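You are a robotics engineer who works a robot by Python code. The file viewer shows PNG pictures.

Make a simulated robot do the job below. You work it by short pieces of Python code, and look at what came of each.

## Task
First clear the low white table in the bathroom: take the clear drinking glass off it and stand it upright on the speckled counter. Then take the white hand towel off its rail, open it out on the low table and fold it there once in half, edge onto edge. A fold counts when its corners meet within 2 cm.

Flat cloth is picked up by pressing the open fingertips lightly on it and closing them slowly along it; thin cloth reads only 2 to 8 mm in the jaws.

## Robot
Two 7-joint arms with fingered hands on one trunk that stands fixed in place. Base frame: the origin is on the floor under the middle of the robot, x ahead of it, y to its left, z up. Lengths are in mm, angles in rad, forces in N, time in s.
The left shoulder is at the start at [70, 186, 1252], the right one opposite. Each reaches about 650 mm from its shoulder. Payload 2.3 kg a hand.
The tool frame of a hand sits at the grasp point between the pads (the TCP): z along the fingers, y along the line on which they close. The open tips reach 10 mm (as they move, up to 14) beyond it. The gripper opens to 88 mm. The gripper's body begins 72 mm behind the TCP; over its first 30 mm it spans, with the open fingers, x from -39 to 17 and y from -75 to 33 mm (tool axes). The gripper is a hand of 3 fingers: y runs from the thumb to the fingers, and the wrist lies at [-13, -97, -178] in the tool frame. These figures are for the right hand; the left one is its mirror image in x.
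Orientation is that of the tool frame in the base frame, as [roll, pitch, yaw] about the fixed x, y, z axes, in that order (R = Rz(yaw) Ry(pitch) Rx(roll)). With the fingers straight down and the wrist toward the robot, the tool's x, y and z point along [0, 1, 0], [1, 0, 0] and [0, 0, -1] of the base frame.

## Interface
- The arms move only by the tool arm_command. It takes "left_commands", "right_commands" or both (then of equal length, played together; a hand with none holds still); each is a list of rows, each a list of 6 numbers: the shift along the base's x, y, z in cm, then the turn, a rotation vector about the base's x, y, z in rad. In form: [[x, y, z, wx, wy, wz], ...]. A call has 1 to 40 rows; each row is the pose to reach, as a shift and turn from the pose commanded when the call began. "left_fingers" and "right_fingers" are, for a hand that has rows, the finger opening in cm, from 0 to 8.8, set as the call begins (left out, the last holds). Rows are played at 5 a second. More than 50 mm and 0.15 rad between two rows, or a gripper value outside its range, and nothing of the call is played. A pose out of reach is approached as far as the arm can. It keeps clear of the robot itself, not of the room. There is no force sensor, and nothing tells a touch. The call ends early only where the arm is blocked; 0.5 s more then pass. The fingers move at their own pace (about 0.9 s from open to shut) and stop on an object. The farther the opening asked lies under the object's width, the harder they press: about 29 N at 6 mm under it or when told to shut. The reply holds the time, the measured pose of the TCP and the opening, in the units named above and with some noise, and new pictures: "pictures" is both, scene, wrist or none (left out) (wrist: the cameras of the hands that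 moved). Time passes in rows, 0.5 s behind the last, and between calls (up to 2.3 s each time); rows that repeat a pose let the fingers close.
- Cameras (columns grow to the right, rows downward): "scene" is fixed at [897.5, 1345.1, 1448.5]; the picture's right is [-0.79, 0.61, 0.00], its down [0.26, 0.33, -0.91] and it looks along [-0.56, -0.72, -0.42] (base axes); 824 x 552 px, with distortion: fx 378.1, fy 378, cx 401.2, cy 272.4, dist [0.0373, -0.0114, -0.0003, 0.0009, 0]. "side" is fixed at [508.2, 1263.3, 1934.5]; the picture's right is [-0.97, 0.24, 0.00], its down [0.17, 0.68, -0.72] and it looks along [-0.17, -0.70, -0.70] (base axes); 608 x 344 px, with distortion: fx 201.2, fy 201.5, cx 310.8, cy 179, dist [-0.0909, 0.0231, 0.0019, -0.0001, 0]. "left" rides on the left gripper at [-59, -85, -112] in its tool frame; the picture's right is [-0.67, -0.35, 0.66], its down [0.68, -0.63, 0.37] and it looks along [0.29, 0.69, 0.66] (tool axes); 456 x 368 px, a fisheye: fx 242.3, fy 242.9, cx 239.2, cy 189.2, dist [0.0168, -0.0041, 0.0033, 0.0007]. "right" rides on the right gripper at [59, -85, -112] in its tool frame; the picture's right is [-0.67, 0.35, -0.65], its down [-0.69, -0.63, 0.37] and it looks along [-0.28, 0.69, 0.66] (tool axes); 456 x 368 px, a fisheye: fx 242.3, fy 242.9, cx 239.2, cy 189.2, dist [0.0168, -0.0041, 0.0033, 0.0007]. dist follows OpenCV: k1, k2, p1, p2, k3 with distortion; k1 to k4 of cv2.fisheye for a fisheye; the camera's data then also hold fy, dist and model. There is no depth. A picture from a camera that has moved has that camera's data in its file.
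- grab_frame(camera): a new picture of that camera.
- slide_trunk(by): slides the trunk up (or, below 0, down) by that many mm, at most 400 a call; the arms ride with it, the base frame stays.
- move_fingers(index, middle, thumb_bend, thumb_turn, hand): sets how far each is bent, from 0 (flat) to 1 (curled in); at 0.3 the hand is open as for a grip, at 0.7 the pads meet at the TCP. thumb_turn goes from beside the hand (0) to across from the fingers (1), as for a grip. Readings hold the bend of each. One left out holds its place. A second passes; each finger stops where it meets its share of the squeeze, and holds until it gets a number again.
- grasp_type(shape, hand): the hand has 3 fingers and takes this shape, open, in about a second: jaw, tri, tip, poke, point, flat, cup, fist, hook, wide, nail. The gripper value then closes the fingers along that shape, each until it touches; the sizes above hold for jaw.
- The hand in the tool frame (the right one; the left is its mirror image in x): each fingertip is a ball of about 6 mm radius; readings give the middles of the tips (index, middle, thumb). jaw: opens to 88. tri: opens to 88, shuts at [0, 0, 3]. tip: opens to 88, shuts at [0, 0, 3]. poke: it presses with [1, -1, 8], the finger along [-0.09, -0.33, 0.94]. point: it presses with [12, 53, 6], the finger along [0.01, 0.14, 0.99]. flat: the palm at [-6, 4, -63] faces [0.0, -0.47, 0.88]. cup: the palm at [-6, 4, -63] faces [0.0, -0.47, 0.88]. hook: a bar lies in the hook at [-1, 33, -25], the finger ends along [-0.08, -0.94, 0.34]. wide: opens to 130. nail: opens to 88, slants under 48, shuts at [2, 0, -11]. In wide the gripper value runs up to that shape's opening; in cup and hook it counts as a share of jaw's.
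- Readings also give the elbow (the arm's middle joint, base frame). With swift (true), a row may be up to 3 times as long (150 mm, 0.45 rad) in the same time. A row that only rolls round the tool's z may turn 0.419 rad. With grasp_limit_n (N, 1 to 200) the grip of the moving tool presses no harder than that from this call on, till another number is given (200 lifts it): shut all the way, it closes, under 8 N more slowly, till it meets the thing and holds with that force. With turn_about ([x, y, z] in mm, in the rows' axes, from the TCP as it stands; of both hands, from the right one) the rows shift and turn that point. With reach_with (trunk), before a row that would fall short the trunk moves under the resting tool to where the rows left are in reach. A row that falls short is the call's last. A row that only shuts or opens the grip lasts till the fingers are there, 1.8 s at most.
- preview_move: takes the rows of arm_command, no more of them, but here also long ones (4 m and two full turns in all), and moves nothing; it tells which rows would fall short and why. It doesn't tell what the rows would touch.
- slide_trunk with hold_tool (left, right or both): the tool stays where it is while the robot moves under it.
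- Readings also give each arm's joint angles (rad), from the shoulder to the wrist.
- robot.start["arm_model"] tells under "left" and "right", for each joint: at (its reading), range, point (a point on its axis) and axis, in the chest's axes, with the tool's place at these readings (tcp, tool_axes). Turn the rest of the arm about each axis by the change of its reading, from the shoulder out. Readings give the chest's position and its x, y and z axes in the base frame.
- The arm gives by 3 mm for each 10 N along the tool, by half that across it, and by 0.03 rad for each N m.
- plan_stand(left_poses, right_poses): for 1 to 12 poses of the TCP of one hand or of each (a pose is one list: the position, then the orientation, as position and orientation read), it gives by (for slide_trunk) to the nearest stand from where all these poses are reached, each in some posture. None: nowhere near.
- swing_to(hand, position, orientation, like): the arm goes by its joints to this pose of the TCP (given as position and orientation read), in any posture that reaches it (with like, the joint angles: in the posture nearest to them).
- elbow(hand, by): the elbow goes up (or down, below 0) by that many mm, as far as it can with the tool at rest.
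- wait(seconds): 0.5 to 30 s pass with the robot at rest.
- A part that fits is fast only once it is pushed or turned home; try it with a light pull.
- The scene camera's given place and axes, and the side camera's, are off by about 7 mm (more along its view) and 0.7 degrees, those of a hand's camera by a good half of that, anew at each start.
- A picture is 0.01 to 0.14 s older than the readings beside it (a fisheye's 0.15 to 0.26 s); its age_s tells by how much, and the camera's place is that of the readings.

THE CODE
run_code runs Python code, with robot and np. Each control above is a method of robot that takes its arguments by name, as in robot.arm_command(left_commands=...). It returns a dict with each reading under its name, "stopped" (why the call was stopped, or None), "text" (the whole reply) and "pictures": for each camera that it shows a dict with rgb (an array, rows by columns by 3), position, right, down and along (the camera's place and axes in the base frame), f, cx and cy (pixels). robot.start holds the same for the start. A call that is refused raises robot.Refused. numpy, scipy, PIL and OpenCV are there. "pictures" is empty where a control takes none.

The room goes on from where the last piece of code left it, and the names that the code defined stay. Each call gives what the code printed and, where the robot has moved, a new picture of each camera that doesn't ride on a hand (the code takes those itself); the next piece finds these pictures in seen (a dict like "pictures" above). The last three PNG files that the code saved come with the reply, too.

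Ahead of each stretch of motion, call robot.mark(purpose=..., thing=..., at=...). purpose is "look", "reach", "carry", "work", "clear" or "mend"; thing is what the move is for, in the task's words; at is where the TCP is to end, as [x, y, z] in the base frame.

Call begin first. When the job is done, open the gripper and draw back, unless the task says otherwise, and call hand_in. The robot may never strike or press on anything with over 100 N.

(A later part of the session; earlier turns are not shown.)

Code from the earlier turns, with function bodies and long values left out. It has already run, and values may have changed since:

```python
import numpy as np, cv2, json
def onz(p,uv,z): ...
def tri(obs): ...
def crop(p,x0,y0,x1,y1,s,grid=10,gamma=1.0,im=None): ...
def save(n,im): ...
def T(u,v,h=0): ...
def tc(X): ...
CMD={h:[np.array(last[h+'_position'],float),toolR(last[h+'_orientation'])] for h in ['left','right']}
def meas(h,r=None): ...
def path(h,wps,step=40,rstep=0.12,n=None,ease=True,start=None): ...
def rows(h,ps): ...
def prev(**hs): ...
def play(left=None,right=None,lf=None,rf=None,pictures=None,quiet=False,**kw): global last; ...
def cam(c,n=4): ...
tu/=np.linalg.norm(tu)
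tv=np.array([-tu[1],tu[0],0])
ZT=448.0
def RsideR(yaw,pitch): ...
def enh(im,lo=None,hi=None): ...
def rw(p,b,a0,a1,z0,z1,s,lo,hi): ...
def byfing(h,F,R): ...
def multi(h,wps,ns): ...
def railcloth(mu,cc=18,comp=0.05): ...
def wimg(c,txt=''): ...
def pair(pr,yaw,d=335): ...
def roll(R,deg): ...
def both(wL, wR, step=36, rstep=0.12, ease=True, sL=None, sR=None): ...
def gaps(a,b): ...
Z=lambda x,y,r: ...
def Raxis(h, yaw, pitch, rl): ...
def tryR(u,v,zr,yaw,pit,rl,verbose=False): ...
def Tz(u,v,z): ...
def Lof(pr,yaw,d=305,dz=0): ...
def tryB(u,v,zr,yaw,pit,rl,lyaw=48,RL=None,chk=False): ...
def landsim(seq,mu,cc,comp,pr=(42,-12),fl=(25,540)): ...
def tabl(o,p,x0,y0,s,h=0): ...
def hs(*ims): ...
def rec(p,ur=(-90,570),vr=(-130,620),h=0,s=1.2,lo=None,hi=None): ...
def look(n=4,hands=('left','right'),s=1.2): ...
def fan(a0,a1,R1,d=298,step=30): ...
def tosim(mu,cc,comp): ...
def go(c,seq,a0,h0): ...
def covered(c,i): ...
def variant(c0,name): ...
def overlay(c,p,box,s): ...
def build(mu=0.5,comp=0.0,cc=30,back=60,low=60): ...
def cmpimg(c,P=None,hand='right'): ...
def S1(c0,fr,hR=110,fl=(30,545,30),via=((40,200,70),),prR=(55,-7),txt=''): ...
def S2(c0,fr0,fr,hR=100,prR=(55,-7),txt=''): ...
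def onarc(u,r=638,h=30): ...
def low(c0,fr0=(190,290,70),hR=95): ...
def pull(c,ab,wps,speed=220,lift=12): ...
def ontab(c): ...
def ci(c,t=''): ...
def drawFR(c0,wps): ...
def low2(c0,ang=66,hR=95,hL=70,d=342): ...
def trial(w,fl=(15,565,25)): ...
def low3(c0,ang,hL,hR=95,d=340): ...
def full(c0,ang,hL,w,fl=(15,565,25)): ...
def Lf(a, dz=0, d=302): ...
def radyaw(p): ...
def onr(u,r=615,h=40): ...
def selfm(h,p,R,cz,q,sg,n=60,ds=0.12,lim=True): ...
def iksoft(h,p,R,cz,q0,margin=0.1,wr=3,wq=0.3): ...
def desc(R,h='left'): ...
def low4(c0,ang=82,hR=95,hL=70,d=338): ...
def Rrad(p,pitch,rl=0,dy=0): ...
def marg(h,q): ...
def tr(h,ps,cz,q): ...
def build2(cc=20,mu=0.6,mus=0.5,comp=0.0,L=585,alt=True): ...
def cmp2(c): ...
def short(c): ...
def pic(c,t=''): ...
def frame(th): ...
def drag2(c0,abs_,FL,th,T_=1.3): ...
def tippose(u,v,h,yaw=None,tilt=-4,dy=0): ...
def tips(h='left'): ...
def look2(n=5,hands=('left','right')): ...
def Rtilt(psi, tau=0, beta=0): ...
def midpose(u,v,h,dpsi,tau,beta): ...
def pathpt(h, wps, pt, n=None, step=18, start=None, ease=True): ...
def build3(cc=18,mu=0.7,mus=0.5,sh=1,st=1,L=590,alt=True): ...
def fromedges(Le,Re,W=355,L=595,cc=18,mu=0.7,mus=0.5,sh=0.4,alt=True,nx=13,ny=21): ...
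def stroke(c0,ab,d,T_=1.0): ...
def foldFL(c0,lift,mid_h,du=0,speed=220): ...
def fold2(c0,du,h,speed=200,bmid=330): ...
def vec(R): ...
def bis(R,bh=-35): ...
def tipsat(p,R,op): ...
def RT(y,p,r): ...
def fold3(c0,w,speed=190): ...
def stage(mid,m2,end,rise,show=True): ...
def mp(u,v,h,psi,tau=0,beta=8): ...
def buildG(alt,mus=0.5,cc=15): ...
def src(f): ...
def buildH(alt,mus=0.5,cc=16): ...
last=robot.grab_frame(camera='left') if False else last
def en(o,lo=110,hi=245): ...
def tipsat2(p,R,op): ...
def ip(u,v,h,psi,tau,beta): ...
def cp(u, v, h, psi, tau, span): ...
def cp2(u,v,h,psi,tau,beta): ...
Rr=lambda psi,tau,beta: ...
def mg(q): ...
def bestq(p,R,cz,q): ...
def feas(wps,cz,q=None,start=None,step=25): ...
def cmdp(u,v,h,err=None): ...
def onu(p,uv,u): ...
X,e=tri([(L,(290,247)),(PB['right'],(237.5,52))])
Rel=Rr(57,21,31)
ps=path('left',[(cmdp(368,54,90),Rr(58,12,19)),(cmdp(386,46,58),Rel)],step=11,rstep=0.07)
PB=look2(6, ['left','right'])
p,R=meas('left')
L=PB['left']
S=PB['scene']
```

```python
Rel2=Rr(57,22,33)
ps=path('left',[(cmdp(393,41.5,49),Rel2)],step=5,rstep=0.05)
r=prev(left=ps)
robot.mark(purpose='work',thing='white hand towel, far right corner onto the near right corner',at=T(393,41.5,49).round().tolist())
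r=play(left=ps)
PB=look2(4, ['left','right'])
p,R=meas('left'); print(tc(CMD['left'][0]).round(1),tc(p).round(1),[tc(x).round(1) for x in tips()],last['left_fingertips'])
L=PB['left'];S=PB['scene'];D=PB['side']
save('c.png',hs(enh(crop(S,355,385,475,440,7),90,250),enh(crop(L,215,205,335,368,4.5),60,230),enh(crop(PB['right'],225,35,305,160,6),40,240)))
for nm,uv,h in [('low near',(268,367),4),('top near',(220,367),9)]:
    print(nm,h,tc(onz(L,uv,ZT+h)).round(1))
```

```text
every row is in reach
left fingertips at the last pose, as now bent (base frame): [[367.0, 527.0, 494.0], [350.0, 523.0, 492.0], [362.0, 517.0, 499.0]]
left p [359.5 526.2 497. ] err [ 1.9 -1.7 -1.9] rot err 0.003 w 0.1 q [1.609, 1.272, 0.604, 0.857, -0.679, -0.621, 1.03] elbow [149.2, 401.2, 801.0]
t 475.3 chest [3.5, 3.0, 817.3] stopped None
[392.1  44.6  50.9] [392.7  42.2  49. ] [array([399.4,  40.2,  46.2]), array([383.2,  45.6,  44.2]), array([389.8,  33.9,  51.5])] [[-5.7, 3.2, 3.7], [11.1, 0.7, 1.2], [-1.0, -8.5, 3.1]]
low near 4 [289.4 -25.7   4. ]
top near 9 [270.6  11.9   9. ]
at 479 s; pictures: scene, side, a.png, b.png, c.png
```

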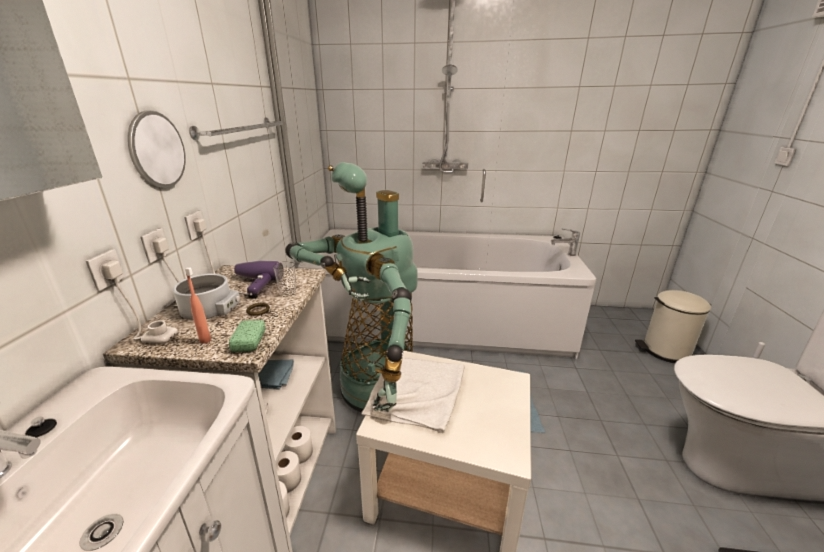

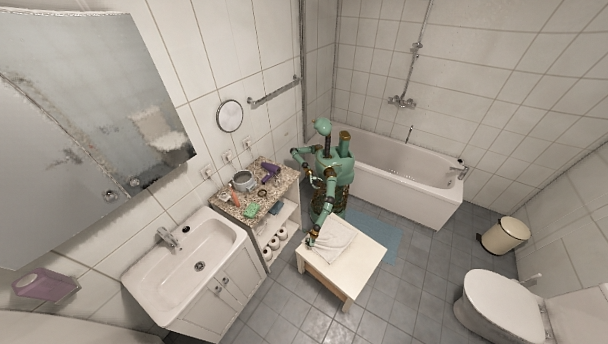

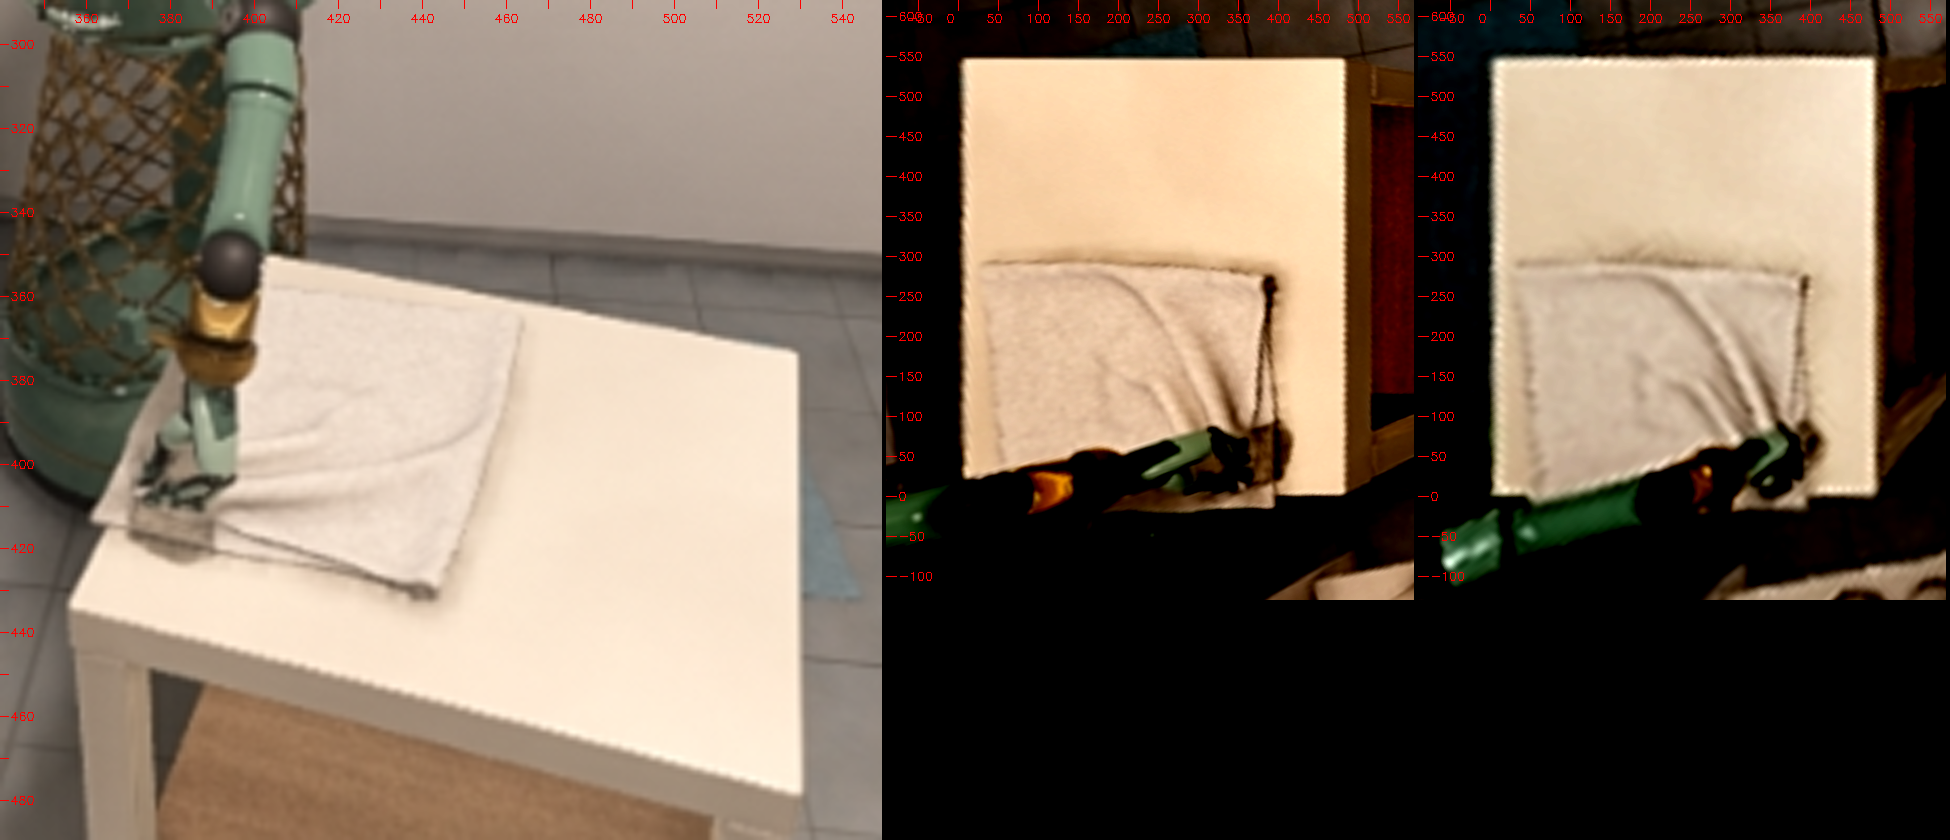

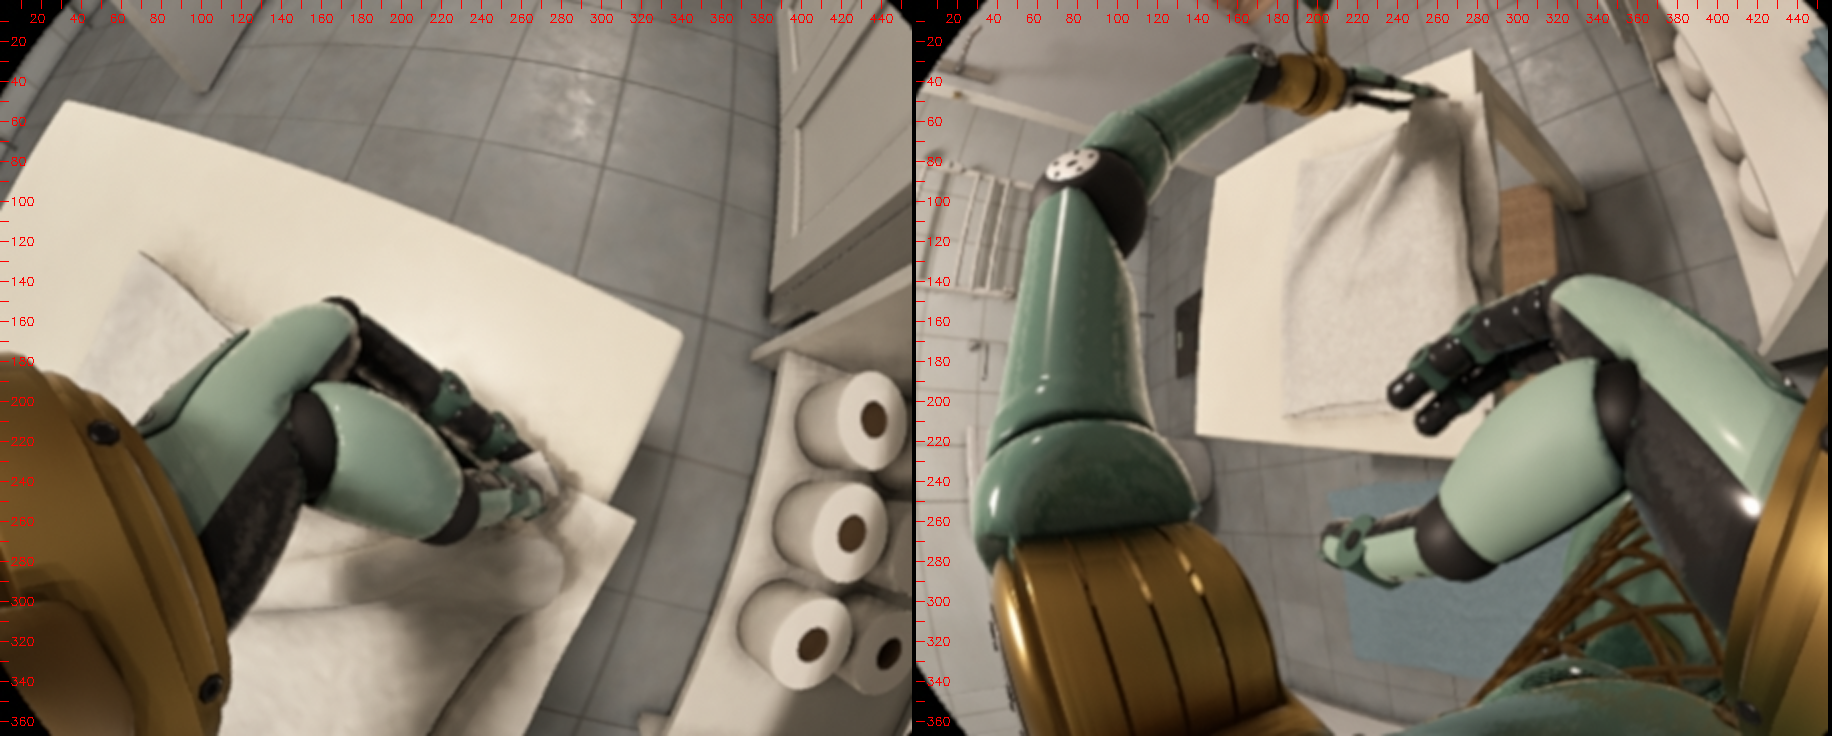

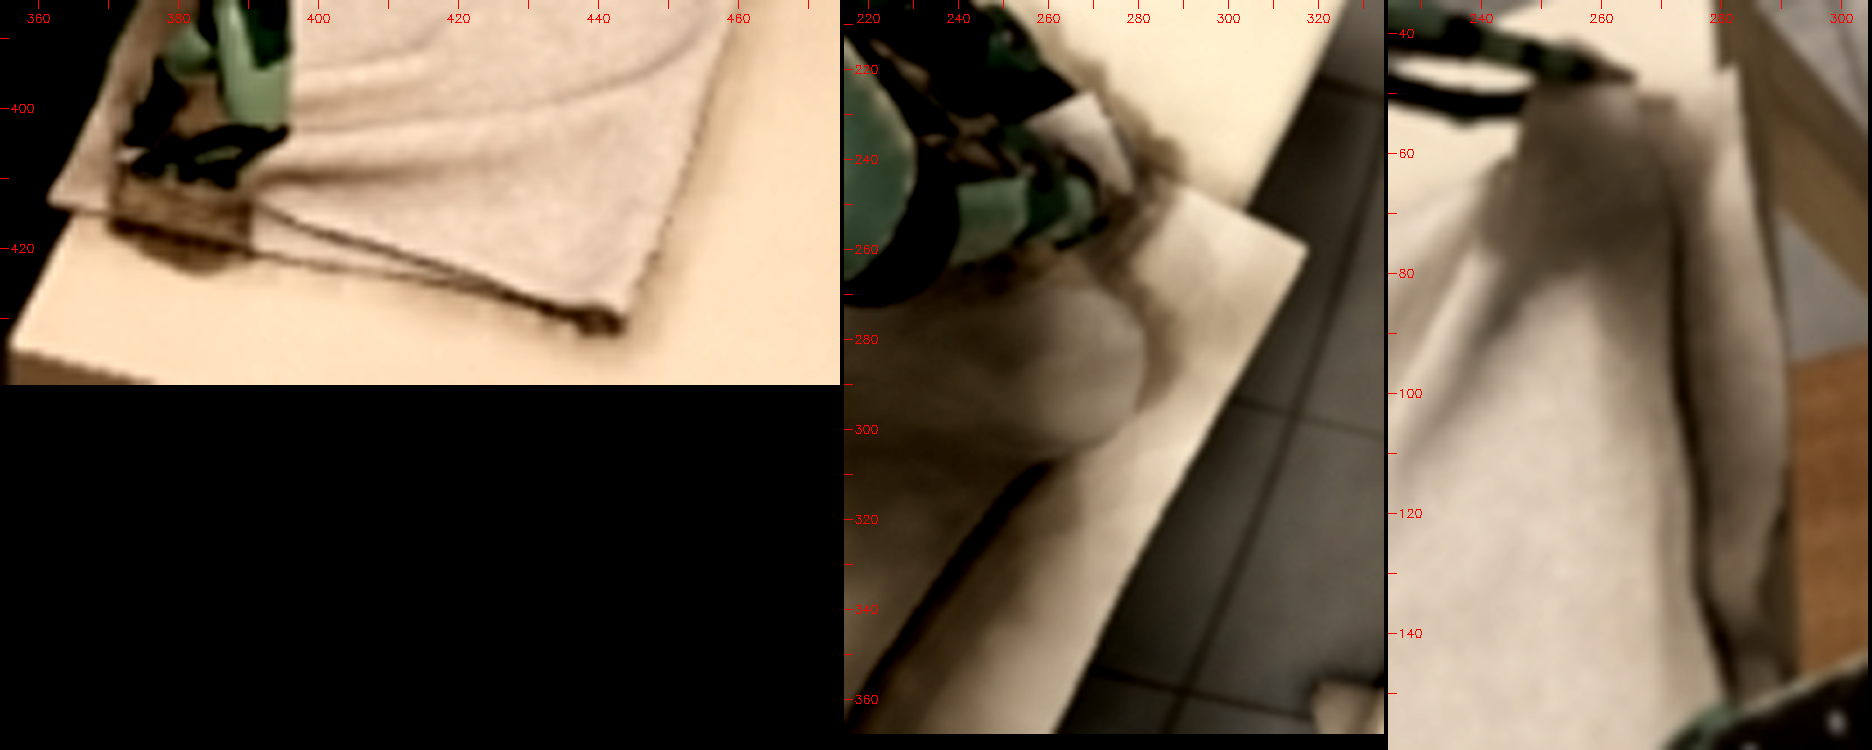

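```python
L0=L
print('NR before',tc(onz(L0,(318,260),ZT+4)).round(1),'tbl',tc(onz(L0,(305.5,251.5),ZT)).round(1))
ps=path('left',[(cmdp(394,35.5,53),Rel2)],step=3.5,rstep=0.05)
r=play(left=ps)
PB=look2(4, ['left','right'])
p,R=meas('left'); print(tc(CMD['left'][0]).round(1),tc(p).round(1),[tc(x).round(1) for x in tips()],last['left_fingertips'])
L=PB['left'];S=PB['scene'];D=PB['side']
save('c.png',hs(enh(crop(S,355,385,475,440,7),90,250),enh(crop(L,215,205,335,368,4.5),40,230),enh(crop(PB['right'],225,35,305,160,6),40,240)))
```

```text
NR before [395.7 -14.5   4. ] tbl [397.3  -2.5   0. ]
left p [362.5 521.8 500.3] err [ 0.6 -1.7 -2.6] rot err 0.007 w 0.1 q [1.656, 1.272, 0.574, 0.887, -0.719, -0.618, 1.075] elbow [154.2, 399.5, 802.6]
t 479.6 chest [3.4, 3.0, 817.3] stopped None
[393.1  38.6  54.9] [392.6  36.9  52.3] [array([399.3,  34.9,  49.5]), array([383.1,  40.3,  47.5]), array([389.8,  28.6,  54.8])] [[-5.7, 3.2, 3.7], [11.1, 0.7, 1.2], [-1.0, -8.5, 3.1]]
at 480 s; pictures: scene, side, a.png, b.png, c.png
```

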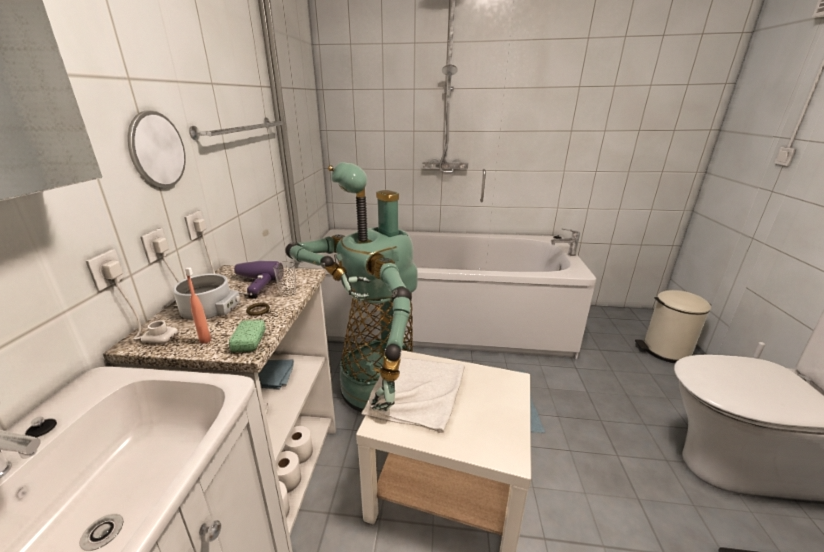

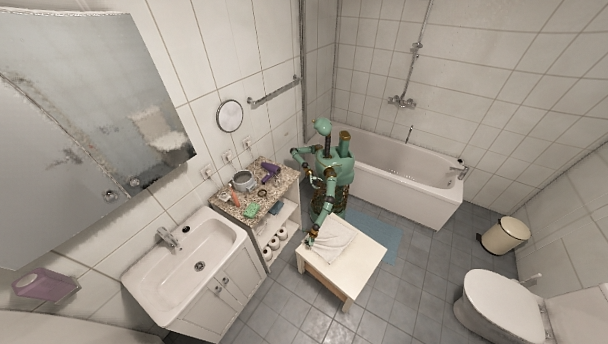

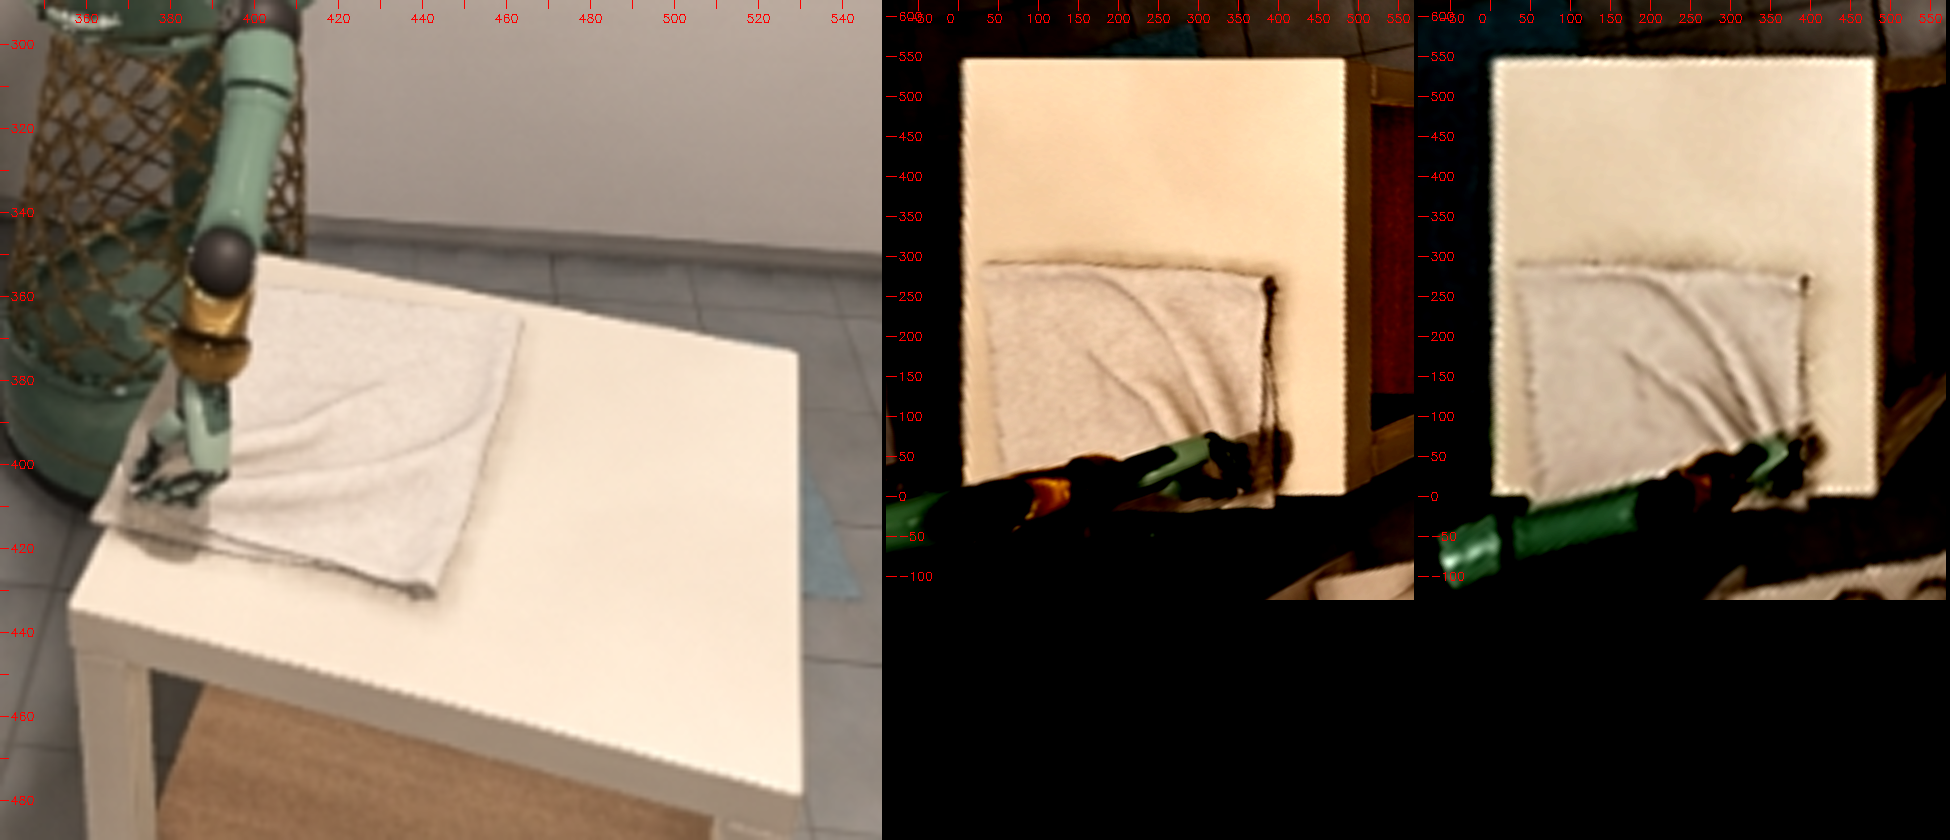

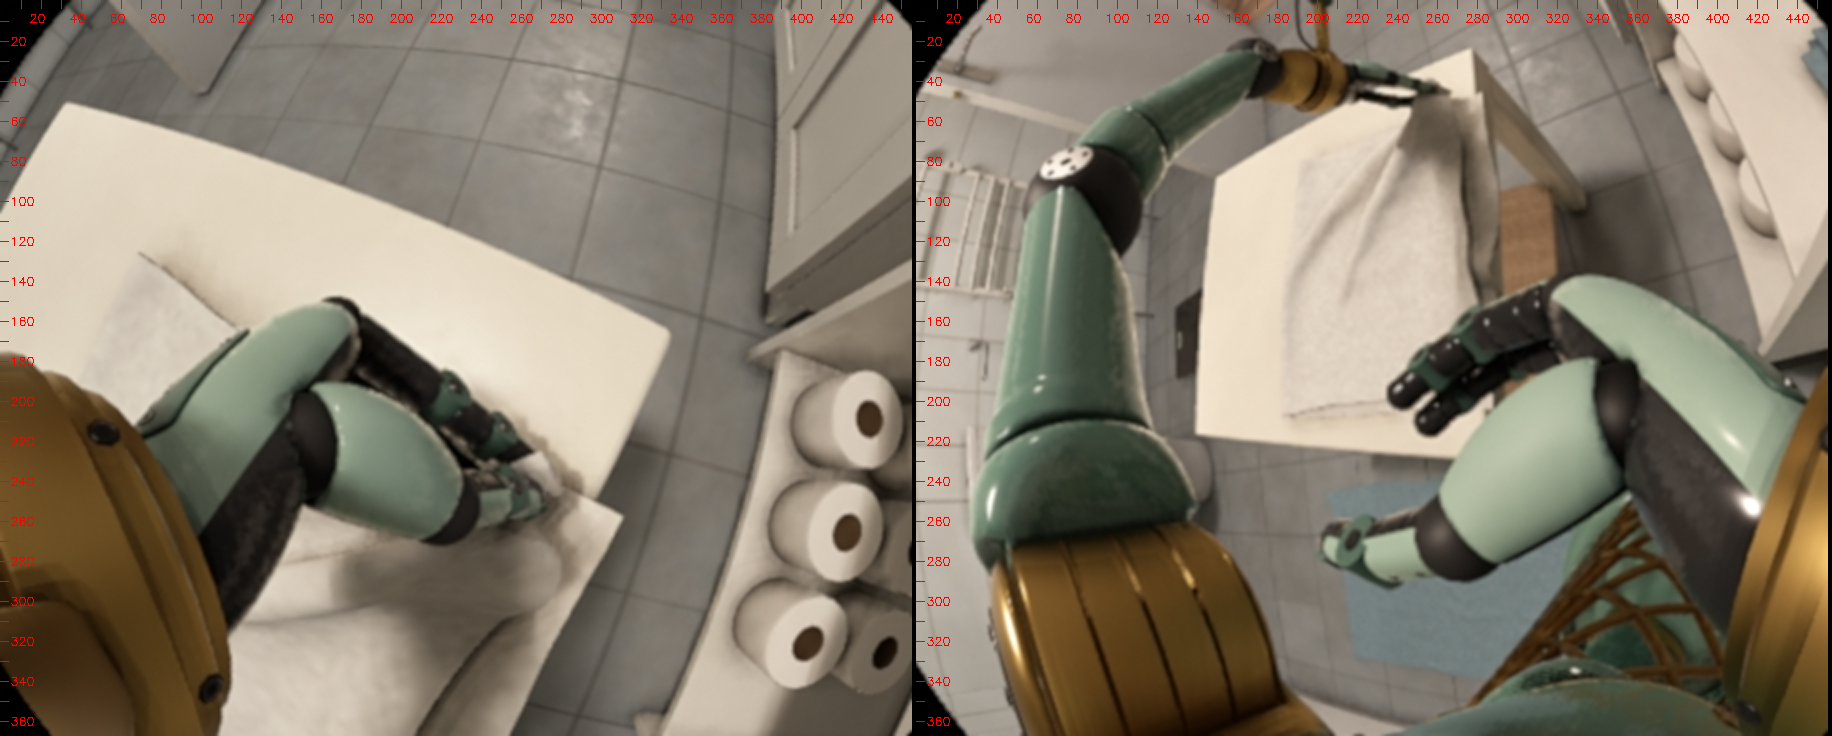

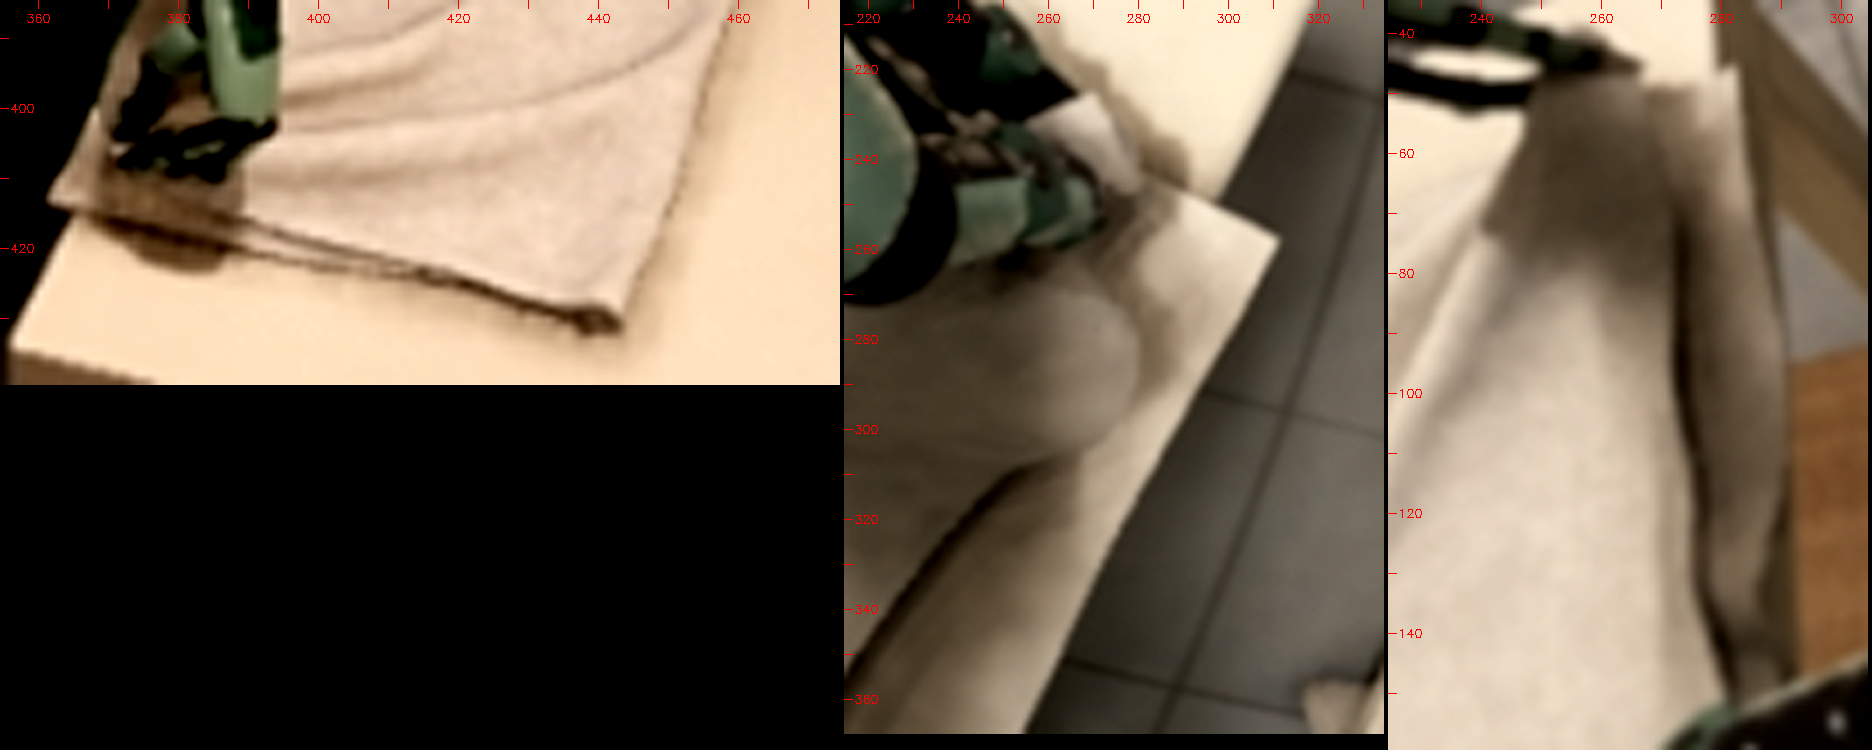

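```python
p0,R0=CMD['left']
ps=[(p0,R0),(p0+[0,0,3],R0)]+path('left',[(cmdp(385,36,80),Rr(55,18,26)),(cmdp(366,34,98),Rr(50,12,16))],step=15,rstep=0.08,start=(p0+[0,0,3],R0))
r=prev(left=ps)
robot.mark(purpose='clear',thing='white hand towel, far right corner',at=T(366,34,98).round().tolist())
r=play(left=ps,lf=30)
PB=look2(4, ['left','right'])
p,R=meas('left'); print(tc(CMD['left'][0]).round(1),tc(p).round(1),[tc(x).round(1) for x in tips()],last['left_fingertips'])
L=PB['left'];S=PB['scene'];D=PB['side']
save('c.png',hs(enh(crop(S,355,385,425,440,10),90,250),enh(crop(L,255,205,405,368,4.5),40,230),enh(crop(PB['right'],225,35,305,160,6),40,240)))
```

```text
every row is in reach
left fingertips at the last pose, as now bent (base frame): [[349.0, 505.0, 542.0], [332.0, 505.0, 542.0], [343.0, 494.0, 545.0]]
left p [342.  502.9 546.4] err [ 2.3 -3.4 -1.5] rot err 0.004 w 30.1 q [2.656, 1.351, -0.136, 1.473, -1.742, -0.766, 1.733] elbow [112.6, 406.9, 851.3]
t 482.7 chest [2.5, 3.2, 821.6] stopped None
[365.1  37.1  99.9] [365.   33.   98.4] [array([381.9,  44.7,  90.8]), array([371.4,  52.2,  88. ]), array([351.4,  15.8, 102.1])] [[-4.9, 21.1, 3.0], [8.3, 20.9, 3.2], [-0.1, -22.1, 2.5]]
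at 483 s; pictures: scene, side, a.png, b.png, c.png
```

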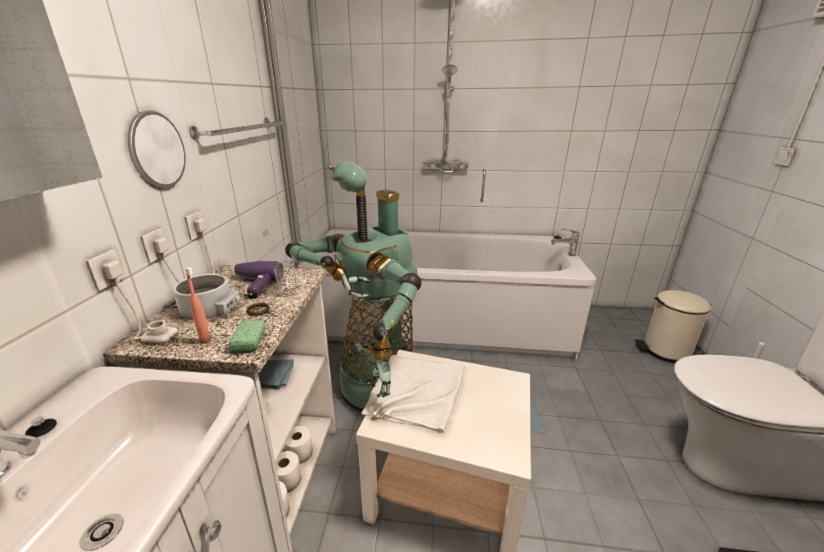

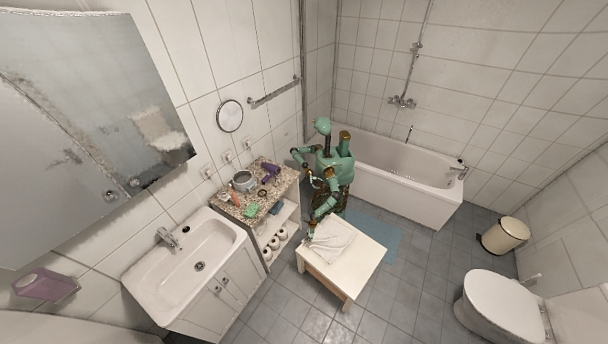

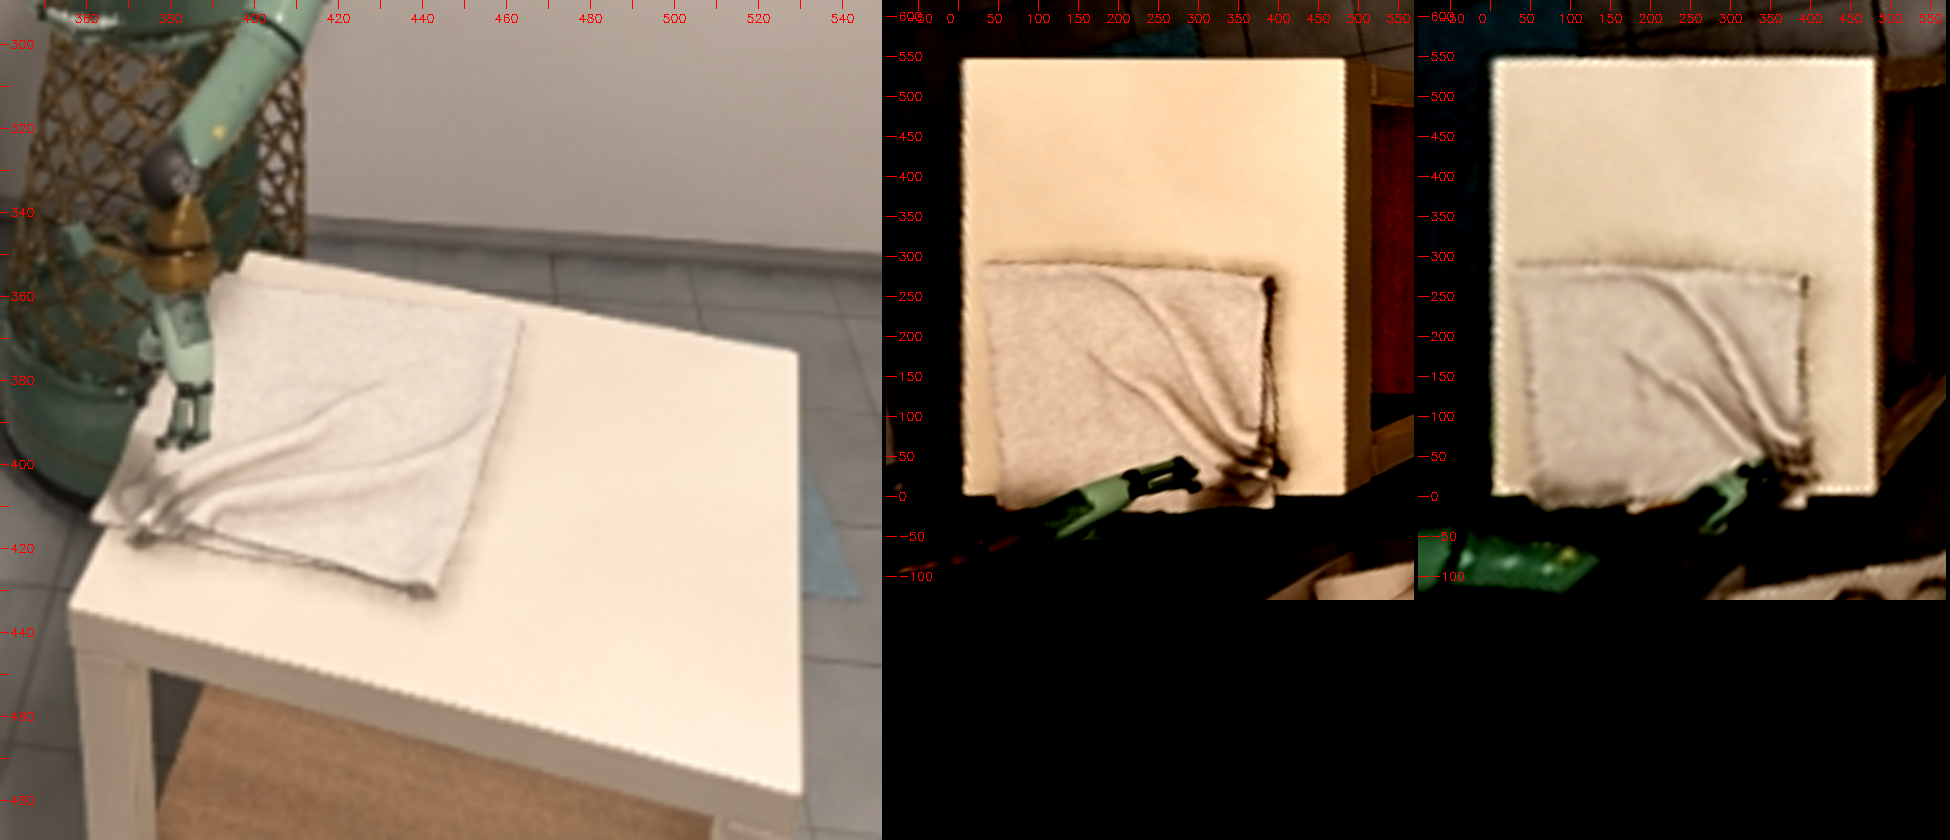

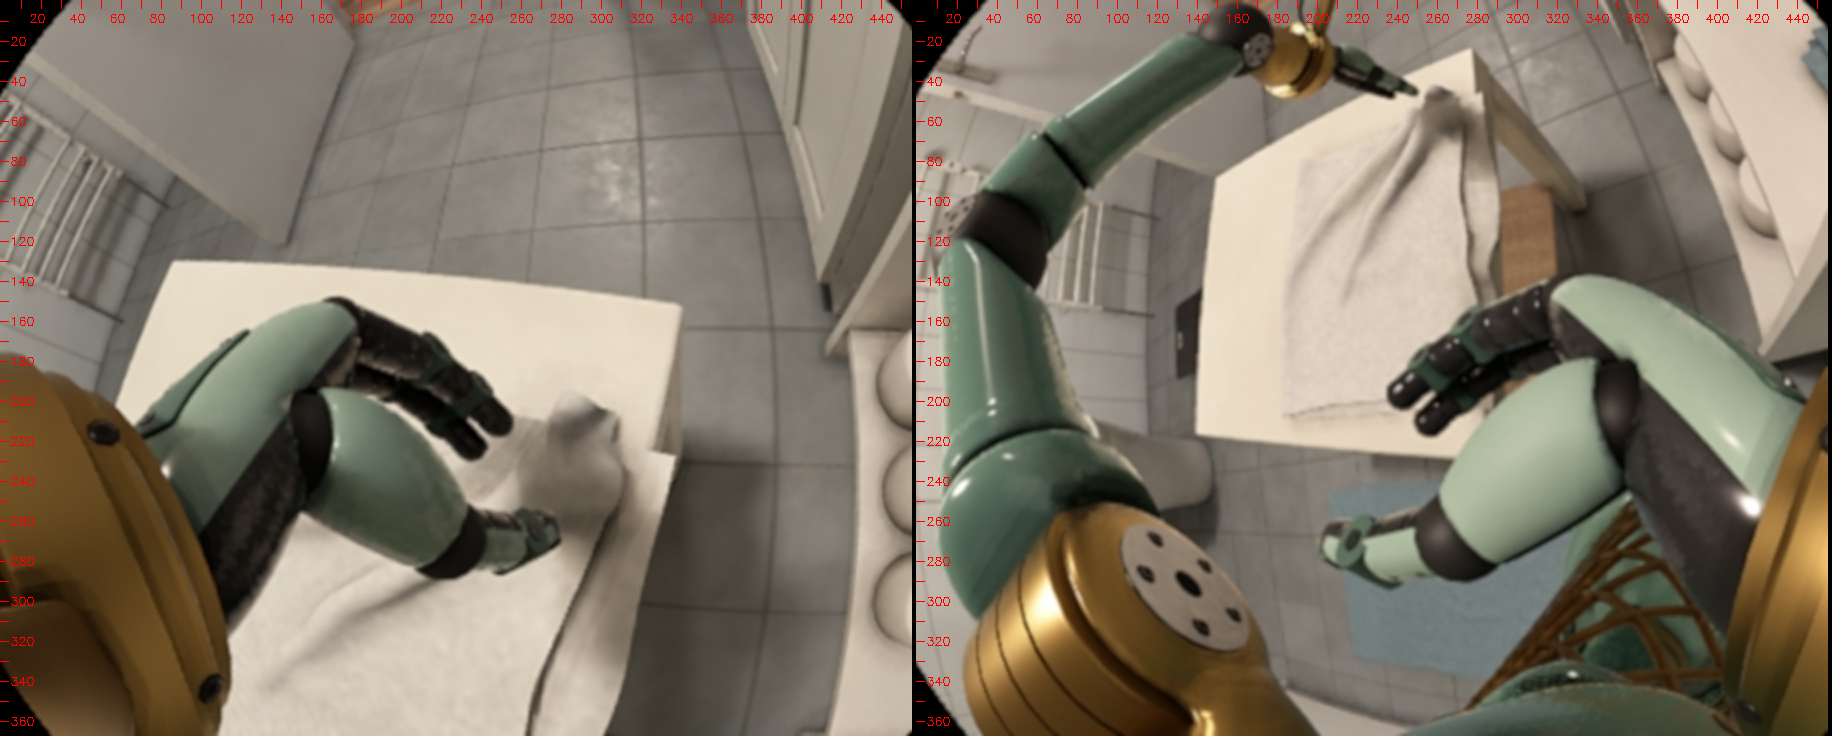

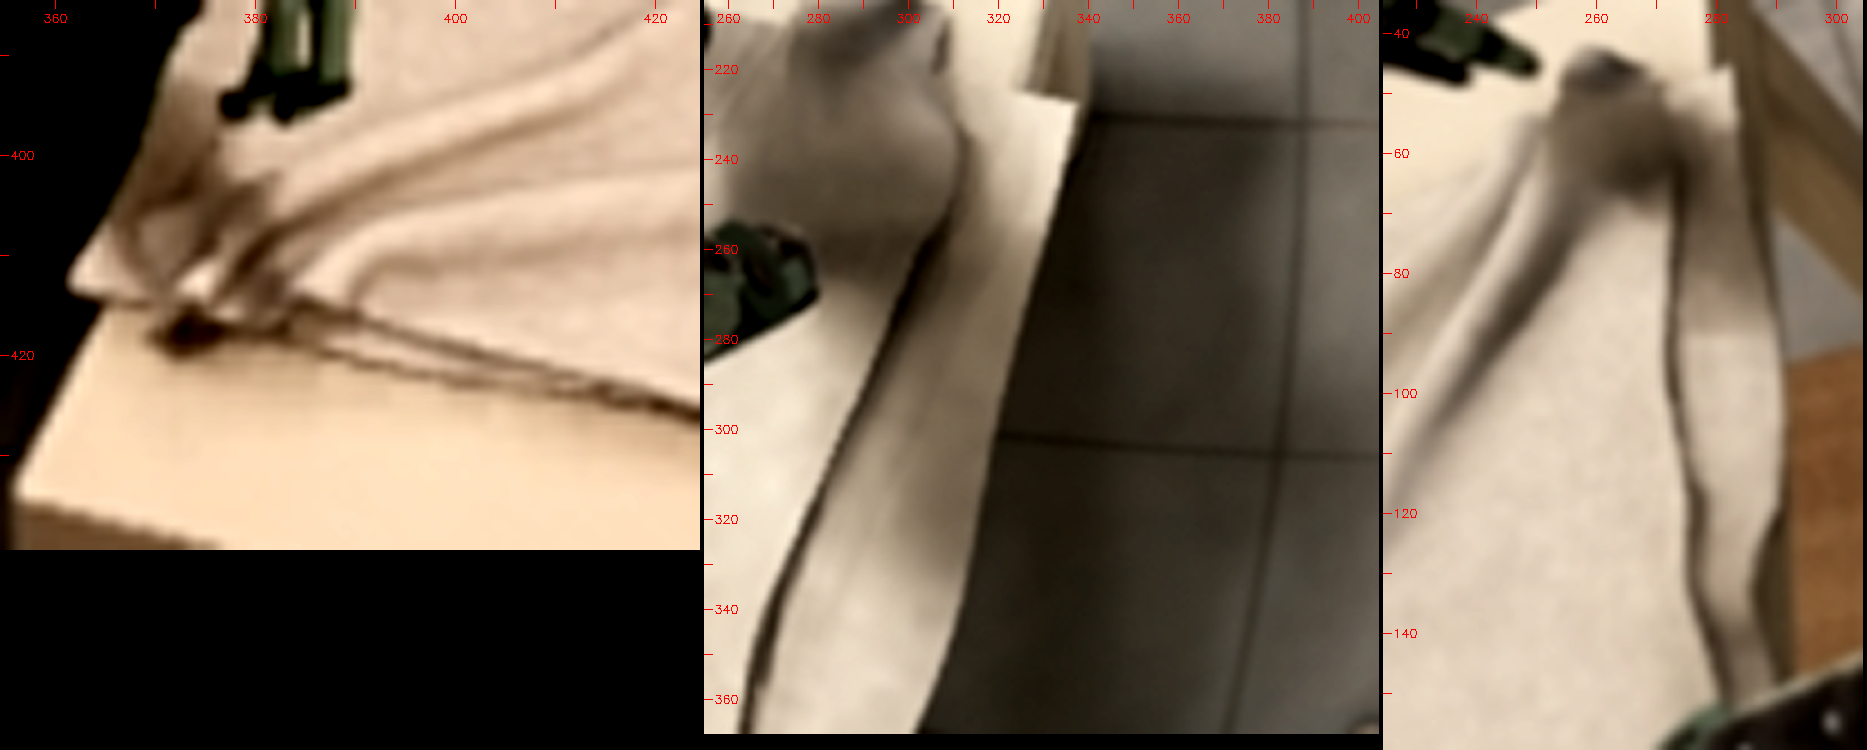

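```python
L=cam('left',12); S=cam('scene',12); Rc=cam('right',10); D=cam('side',10)
PA={'L':L,'S':S,'R':Rc,'D':D}
save('c.png',hs(enh(crop(L,240,185,345,275,9),60,230),enh(crop(S,358,398,394,426,26),60,250)))
save('a.png',hs(enh(crop(Rc,240,36,290,80,16),50,235),enh(crop(D,296,236,326,262,28),60,250)))
print('cam',tc(L['position']).round(0))
```

```text
cam [364. -22. 243.]
at 483 s; pictures: c.png, a.png
```

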